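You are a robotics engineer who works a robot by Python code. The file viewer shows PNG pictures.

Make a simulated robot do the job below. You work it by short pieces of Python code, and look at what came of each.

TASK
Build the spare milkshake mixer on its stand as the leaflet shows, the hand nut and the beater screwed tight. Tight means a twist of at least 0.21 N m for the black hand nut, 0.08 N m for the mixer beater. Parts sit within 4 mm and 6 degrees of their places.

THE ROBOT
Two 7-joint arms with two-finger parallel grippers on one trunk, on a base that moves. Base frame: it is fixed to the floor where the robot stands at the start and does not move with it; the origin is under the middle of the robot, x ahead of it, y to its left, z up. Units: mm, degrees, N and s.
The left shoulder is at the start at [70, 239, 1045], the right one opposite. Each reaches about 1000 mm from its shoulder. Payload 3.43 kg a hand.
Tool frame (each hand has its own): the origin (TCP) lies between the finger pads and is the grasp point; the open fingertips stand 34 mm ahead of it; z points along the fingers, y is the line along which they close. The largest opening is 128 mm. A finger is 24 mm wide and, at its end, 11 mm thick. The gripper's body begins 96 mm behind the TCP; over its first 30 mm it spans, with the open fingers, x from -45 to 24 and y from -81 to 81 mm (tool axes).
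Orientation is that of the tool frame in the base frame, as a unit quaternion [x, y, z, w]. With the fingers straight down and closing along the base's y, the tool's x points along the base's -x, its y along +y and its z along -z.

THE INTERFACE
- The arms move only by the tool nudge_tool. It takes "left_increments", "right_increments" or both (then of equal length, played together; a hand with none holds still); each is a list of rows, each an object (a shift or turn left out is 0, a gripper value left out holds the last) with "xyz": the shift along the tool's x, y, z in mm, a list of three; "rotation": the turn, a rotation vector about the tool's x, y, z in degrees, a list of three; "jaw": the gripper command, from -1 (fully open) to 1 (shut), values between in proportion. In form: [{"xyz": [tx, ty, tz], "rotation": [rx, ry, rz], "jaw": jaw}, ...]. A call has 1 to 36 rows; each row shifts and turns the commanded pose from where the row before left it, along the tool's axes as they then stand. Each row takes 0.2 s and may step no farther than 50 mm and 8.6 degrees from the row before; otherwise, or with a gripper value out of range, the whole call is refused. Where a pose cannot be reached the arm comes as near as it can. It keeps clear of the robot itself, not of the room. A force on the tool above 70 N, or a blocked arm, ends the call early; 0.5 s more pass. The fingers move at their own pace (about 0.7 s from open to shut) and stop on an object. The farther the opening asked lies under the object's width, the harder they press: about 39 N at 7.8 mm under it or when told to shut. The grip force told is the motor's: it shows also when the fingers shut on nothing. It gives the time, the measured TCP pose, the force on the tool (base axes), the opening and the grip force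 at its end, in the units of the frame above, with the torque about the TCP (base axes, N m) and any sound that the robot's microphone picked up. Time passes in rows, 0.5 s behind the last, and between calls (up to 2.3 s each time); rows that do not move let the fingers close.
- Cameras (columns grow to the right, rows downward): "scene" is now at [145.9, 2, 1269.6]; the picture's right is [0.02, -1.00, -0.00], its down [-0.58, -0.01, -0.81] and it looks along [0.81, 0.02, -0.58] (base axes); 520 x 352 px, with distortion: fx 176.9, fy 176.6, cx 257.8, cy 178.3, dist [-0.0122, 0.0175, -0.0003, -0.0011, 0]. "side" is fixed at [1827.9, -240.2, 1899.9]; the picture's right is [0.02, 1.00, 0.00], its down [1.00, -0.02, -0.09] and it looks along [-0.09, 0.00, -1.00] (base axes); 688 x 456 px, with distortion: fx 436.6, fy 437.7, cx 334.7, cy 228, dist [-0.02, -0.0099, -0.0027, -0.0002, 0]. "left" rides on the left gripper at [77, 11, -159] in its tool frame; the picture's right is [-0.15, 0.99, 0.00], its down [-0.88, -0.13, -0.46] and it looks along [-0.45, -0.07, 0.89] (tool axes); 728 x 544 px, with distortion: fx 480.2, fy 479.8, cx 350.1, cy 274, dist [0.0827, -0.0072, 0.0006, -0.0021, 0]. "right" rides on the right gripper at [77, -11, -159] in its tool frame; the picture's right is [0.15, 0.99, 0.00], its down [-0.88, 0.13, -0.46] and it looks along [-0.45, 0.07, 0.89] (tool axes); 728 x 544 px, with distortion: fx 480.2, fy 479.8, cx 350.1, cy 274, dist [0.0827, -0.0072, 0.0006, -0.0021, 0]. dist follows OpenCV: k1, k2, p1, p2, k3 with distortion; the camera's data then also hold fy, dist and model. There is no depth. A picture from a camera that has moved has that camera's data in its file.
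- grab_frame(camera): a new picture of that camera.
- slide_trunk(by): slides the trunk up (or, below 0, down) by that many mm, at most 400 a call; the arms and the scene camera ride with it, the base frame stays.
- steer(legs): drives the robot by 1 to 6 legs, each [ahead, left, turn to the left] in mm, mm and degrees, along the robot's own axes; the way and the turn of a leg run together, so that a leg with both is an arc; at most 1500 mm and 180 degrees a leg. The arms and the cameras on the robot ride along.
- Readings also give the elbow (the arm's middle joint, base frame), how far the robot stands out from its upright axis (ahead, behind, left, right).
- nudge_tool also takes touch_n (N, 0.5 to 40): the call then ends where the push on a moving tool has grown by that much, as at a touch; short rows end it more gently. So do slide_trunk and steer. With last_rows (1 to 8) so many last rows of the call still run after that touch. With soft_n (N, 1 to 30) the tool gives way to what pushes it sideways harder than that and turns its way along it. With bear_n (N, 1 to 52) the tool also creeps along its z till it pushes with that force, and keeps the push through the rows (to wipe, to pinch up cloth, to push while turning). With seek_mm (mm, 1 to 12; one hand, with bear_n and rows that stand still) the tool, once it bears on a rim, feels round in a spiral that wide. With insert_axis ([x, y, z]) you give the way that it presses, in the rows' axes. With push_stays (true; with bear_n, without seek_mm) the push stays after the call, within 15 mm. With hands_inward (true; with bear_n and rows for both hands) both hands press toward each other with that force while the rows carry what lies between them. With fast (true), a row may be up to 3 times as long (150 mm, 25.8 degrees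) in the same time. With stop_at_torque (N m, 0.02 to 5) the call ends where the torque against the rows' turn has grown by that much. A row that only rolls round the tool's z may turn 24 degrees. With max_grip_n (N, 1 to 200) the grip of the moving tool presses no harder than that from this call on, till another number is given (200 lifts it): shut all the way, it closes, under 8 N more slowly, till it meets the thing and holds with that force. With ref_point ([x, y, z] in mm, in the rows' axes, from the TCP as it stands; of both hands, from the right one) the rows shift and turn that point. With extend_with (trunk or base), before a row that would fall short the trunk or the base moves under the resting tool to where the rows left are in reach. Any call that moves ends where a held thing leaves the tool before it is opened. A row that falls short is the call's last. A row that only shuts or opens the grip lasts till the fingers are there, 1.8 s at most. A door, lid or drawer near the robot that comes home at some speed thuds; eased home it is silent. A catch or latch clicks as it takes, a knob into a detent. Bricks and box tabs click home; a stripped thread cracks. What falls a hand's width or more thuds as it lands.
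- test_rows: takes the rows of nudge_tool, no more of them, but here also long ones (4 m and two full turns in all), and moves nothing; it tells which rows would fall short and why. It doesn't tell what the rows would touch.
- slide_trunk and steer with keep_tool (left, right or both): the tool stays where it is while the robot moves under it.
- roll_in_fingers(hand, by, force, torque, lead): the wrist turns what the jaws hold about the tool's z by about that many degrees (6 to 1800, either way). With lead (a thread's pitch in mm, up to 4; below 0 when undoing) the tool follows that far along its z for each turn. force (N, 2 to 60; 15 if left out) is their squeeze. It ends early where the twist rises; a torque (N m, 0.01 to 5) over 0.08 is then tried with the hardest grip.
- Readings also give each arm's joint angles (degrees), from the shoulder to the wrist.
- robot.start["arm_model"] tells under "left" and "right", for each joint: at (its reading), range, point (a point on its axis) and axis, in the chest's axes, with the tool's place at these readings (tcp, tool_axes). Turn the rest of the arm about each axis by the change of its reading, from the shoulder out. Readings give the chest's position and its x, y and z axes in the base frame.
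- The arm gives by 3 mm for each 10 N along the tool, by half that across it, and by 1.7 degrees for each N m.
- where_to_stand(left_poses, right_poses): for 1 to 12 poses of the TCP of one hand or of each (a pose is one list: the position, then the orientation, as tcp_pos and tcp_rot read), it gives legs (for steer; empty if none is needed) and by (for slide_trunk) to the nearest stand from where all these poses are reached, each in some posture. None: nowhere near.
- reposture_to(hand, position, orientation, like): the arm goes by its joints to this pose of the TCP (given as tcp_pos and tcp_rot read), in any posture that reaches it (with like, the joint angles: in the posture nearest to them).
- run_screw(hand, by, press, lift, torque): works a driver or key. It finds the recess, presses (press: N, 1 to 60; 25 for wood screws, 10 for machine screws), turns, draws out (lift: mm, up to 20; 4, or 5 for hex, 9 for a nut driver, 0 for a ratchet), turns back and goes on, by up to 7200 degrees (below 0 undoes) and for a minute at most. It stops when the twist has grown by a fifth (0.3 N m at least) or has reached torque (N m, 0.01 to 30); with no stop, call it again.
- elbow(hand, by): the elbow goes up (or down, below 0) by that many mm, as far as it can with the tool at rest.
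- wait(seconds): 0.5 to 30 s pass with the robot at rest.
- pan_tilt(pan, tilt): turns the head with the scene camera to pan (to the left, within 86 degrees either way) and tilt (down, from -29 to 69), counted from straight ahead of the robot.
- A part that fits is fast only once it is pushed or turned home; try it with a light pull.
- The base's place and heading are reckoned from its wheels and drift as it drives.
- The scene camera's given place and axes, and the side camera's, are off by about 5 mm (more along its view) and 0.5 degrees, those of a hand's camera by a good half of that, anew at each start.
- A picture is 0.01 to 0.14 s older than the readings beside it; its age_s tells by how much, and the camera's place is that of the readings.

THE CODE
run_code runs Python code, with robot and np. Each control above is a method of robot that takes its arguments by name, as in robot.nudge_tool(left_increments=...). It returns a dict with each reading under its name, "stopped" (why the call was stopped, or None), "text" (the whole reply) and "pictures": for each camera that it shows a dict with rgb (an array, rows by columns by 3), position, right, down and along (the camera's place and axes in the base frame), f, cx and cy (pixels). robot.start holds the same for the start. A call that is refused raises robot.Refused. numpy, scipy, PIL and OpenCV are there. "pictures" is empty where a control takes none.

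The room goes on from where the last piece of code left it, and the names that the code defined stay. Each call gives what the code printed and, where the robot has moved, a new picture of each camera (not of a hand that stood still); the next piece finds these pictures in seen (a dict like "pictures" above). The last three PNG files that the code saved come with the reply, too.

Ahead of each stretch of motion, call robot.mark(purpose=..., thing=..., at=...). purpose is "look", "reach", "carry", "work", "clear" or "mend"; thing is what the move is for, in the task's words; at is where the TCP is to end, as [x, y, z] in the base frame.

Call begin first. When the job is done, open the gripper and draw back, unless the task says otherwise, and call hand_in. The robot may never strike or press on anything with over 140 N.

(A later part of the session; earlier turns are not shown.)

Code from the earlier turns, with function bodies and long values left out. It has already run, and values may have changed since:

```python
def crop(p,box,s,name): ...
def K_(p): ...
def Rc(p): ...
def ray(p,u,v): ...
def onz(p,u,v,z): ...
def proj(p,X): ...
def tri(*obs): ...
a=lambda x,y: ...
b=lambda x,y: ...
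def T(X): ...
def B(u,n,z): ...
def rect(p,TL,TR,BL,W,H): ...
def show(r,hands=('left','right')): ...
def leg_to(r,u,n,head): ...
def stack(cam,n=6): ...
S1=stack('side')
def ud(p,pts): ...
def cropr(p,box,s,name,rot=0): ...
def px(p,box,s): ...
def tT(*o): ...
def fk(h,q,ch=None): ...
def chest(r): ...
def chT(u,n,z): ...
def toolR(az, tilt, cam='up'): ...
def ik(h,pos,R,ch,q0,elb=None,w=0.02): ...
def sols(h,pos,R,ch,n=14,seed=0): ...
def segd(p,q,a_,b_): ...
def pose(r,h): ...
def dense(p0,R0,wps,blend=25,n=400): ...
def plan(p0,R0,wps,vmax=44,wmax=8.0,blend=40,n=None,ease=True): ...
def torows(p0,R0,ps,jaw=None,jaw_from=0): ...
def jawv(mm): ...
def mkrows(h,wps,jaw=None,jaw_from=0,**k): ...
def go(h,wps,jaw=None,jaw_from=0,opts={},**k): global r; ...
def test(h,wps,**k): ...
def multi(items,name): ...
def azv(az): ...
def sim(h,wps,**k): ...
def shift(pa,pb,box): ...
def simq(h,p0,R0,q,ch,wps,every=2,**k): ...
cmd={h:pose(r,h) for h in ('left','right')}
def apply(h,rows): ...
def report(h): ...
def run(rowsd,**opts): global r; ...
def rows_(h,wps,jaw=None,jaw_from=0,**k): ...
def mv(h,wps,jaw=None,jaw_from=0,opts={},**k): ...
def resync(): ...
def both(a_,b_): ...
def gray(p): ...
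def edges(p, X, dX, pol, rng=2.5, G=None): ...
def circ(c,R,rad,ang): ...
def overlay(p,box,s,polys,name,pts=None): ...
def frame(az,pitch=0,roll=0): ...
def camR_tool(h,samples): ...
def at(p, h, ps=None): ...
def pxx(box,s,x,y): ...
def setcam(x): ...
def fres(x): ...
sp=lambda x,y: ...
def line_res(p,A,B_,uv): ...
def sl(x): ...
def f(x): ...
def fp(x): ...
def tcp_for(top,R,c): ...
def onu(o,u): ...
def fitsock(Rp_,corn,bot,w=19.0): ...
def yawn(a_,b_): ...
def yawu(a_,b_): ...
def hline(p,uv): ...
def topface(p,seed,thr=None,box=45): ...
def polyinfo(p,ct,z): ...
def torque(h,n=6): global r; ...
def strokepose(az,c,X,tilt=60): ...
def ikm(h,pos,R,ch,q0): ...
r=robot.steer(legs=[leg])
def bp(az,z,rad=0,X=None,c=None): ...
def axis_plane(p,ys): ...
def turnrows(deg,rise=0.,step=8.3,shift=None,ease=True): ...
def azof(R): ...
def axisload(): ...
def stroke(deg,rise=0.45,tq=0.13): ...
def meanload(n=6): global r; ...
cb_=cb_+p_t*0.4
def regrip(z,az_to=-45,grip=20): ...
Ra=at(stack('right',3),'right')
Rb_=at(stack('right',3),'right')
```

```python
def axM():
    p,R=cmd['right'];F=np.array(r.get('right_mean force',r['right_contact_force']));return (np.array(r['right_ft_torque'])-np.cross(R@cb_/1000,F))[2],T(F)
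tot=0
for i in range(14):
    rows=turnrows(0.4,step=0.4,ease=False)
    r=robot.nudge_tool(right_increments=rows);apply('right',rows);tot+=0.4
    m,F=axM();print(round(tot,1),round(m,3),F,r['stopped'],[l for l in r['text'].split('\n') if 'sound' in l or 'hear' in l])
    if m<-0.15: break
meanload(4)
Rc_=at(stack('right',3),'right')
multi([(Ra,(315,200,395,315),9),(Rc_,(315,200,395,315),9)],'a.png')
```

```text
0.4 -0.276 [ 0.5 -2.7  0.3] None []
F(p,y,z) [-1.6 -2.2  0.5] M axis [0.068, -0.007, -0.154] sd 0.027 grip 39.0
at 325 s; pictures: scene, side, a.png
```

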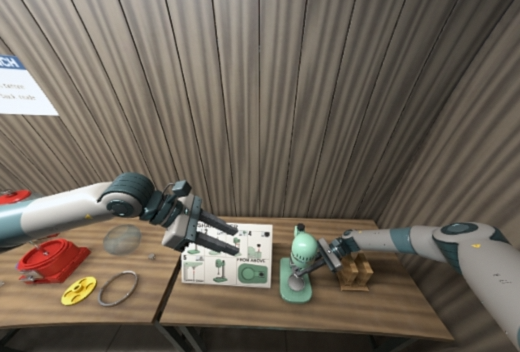

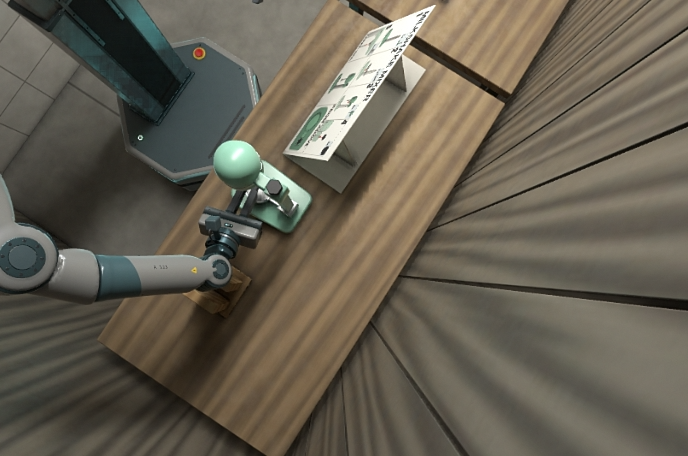

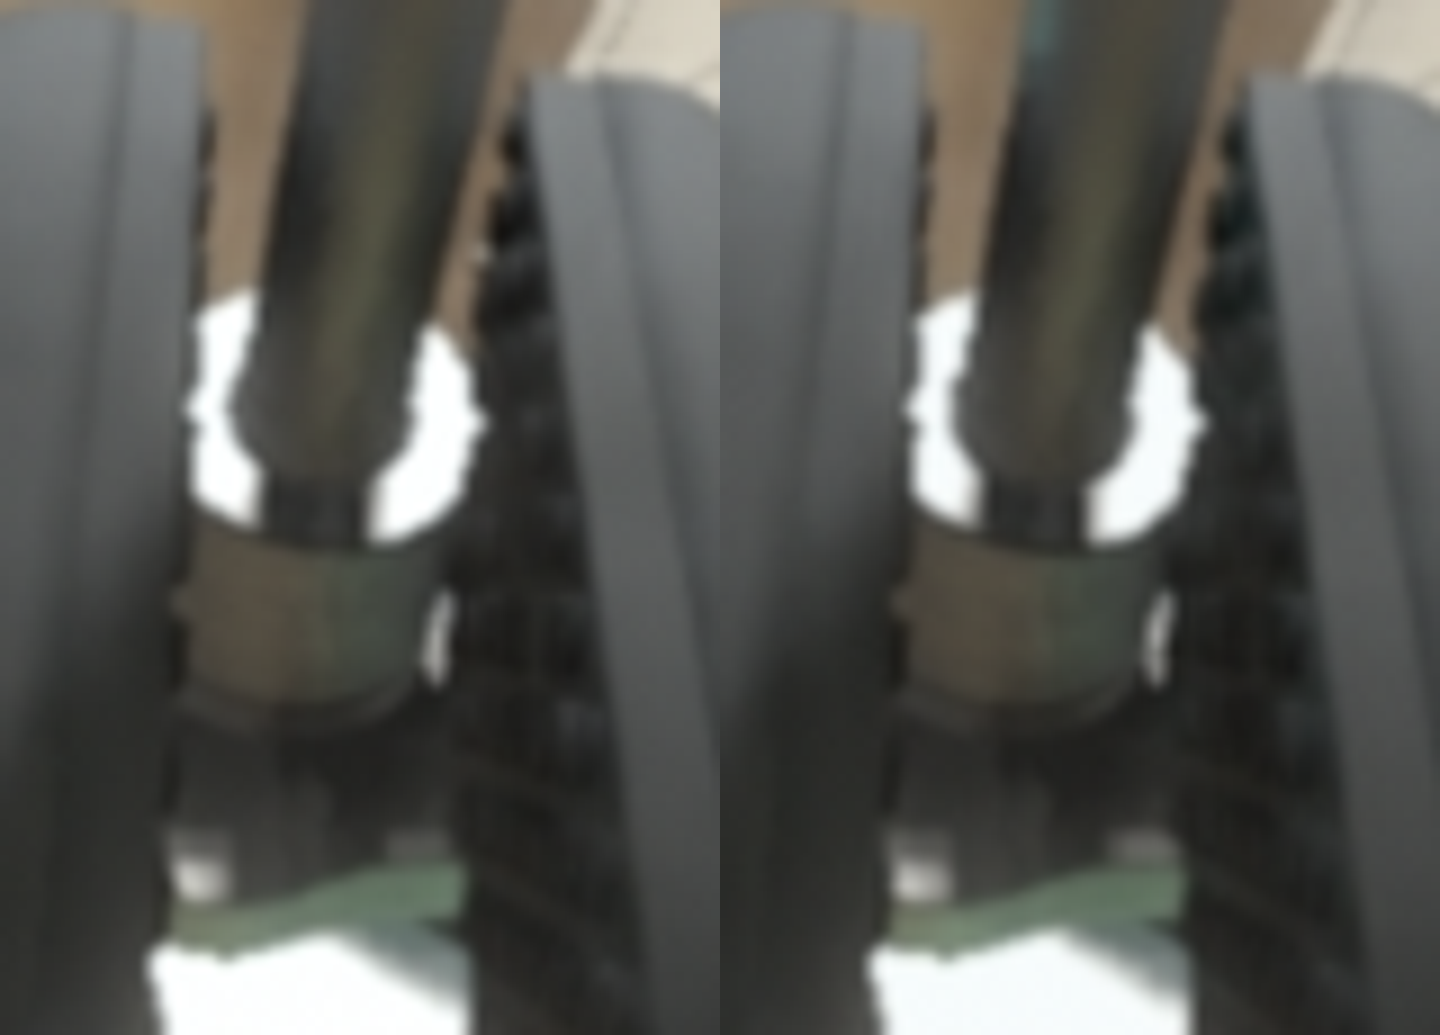

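```python
p,R=cmd['right']
end=B(1770,600,1010)
robot.mark(purpose='clear',thing='mixer beater',at=list(end))
r2=rows_('right',[(p-R[:,2]*75,R),(end,toolR(95,60))],vmax=32,blend=20)
r2[3]['jaw']=-1.0
rows=[{'jaw':jawv(44)},{}]+r2
rl=[{}]*5+[{'jaw':-1.0}]
run(both(rl,rows))
Rf=at(stack('right',5),'right');Lf=at(stack('left',5),'left');Sf=stack('side',6);Cf=stack('scene',6)
cropr(Rf,(130,0,480,340),3.5,'a.png')
cropr(Lf,(150,0,400,270),4,'b.png')
multi([(S1,(160,0,450,340),2.6),(Sf,(160,0,450,340),2.6)],'c.png')
```

```text
stopped: None t 328.1 rows [11, 11]
  > left joints allow a turn about the tool's z of: [170.0, -170.0]
  > right joints allow a turn about the tool's z of: [300.0, -60.0]
left cmdT [1346.3  448.5 1240.1] read-cmd [ 0.1 -0.2  1. ] [-0.18, -0.12, -0.11] F_T [ 0.4 -0.4  1.5] M_T [-0.0, -0.01, 0.03] gap 127.8 grip 0.1
   q [71.7, 57.5, -66.7, 140.2, -91.1, 57.0, 0.7] elbowT [ 861.2  328.3 1334.6]
right cmdT [1770.  600. 1010.] read-cmd [-0.1 -2.   1.3] [-0.17, -0.09, 0.11] F_T [-0.5  0.2  0.2] M_T [-0.0, -0.03, -0.02] gap 127.5 grip 0.1
   q [79.9, 53.8, -121.2, 71.0, -10.6, 63.6, -121.7] elbowT [2016.   349.8 1342. ]
at 328 s; pictures: scene, right, left, side, a.png, b.png, c.png
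```

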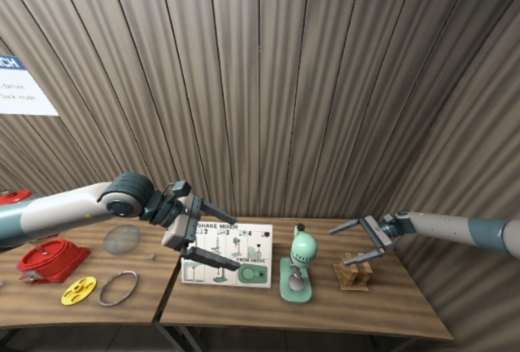

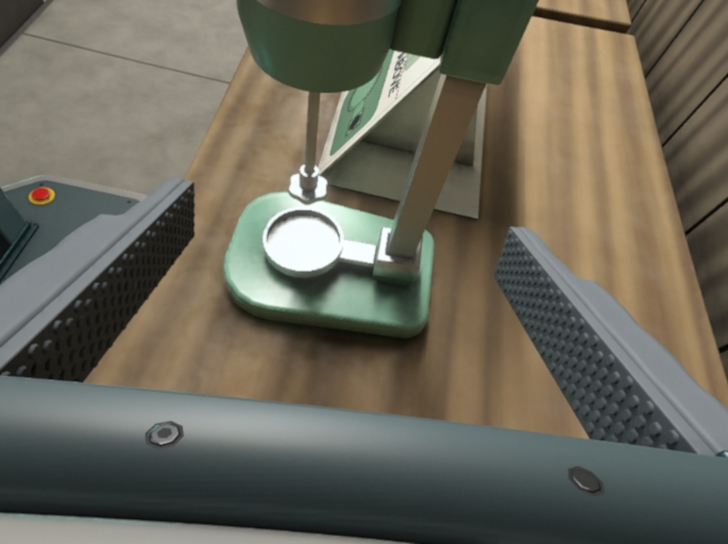

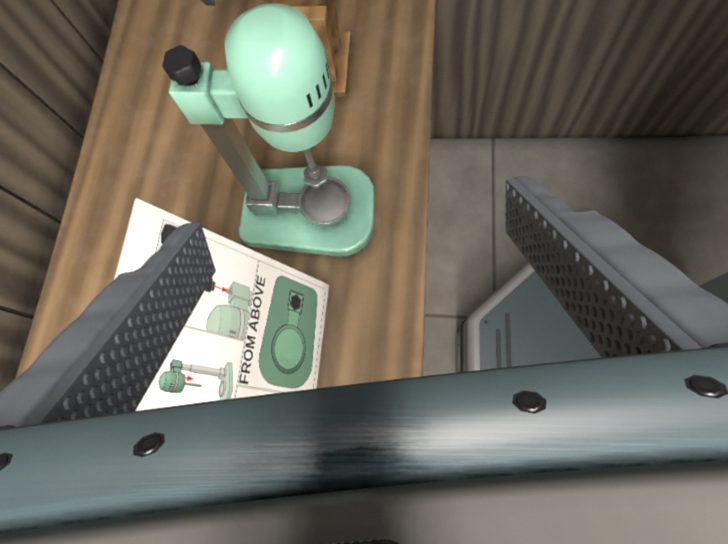

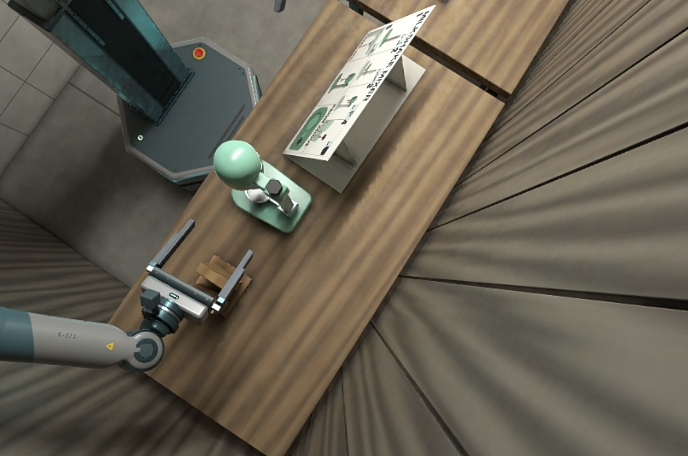

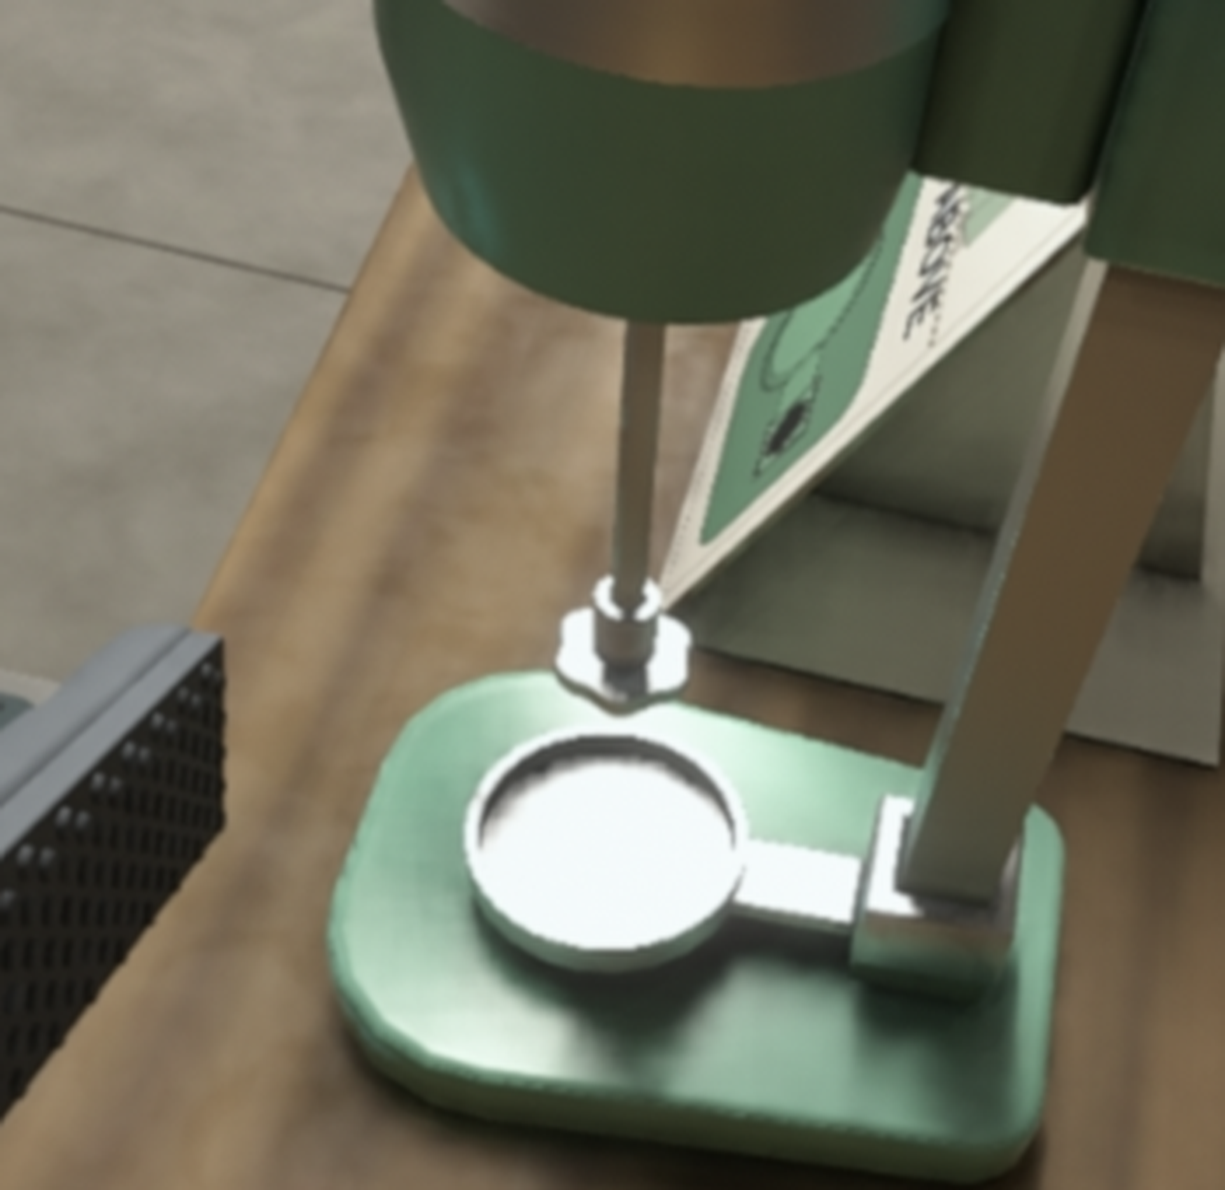

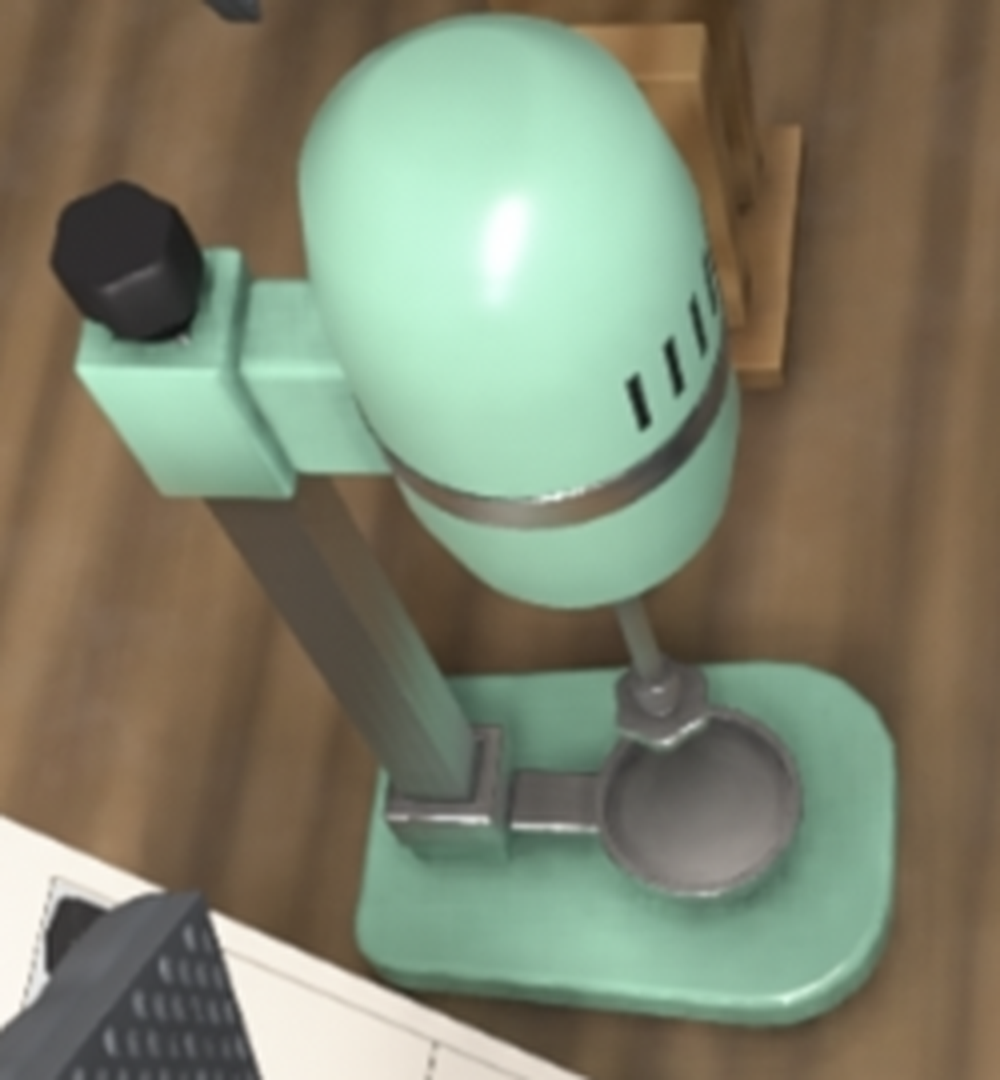

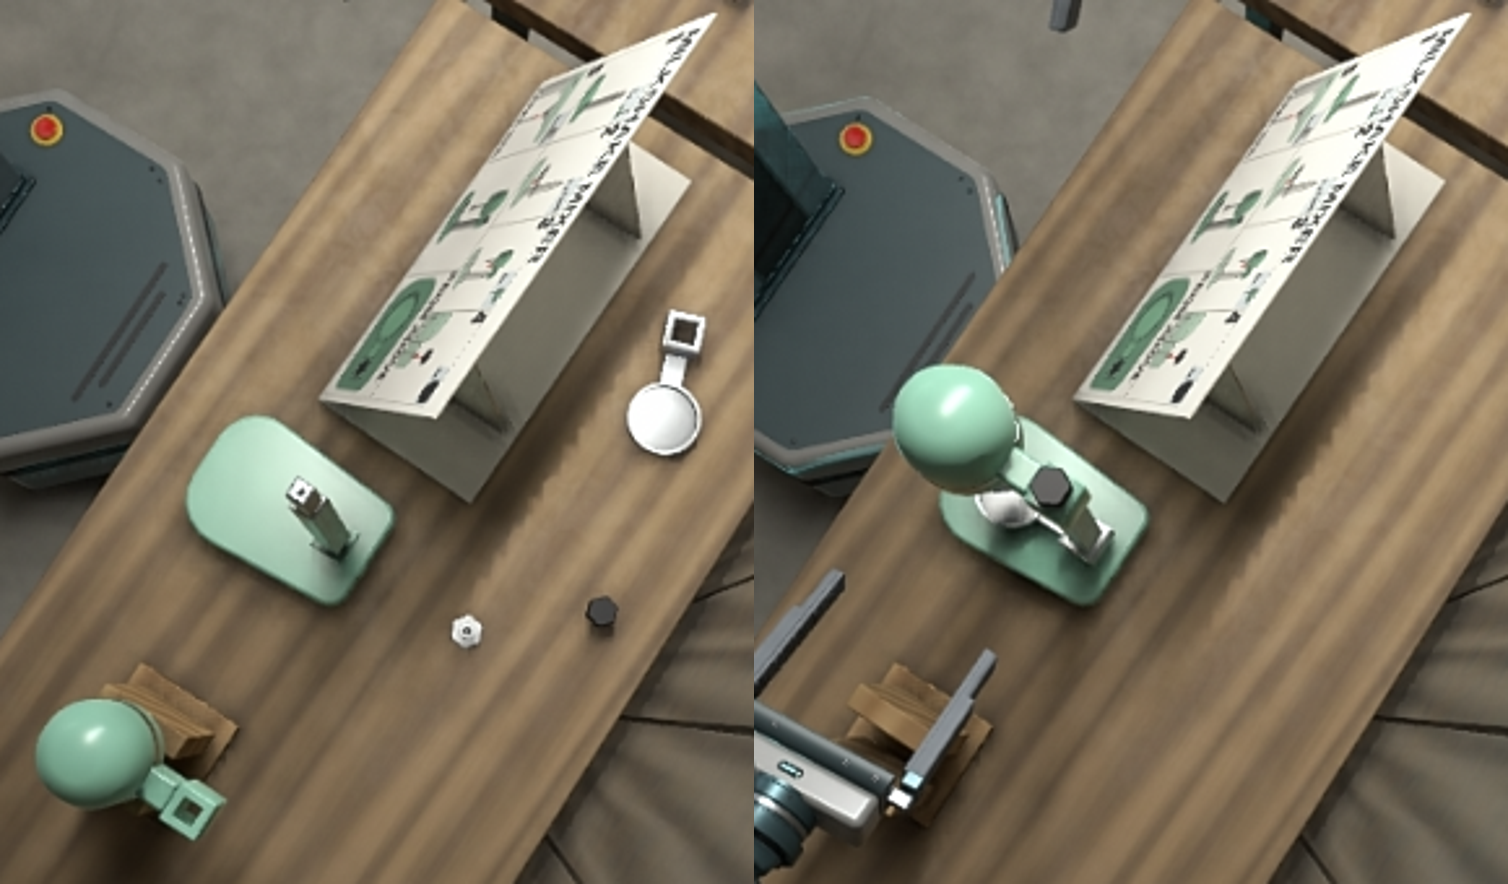

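Request:
hand_in()

```text
Handed in.
```

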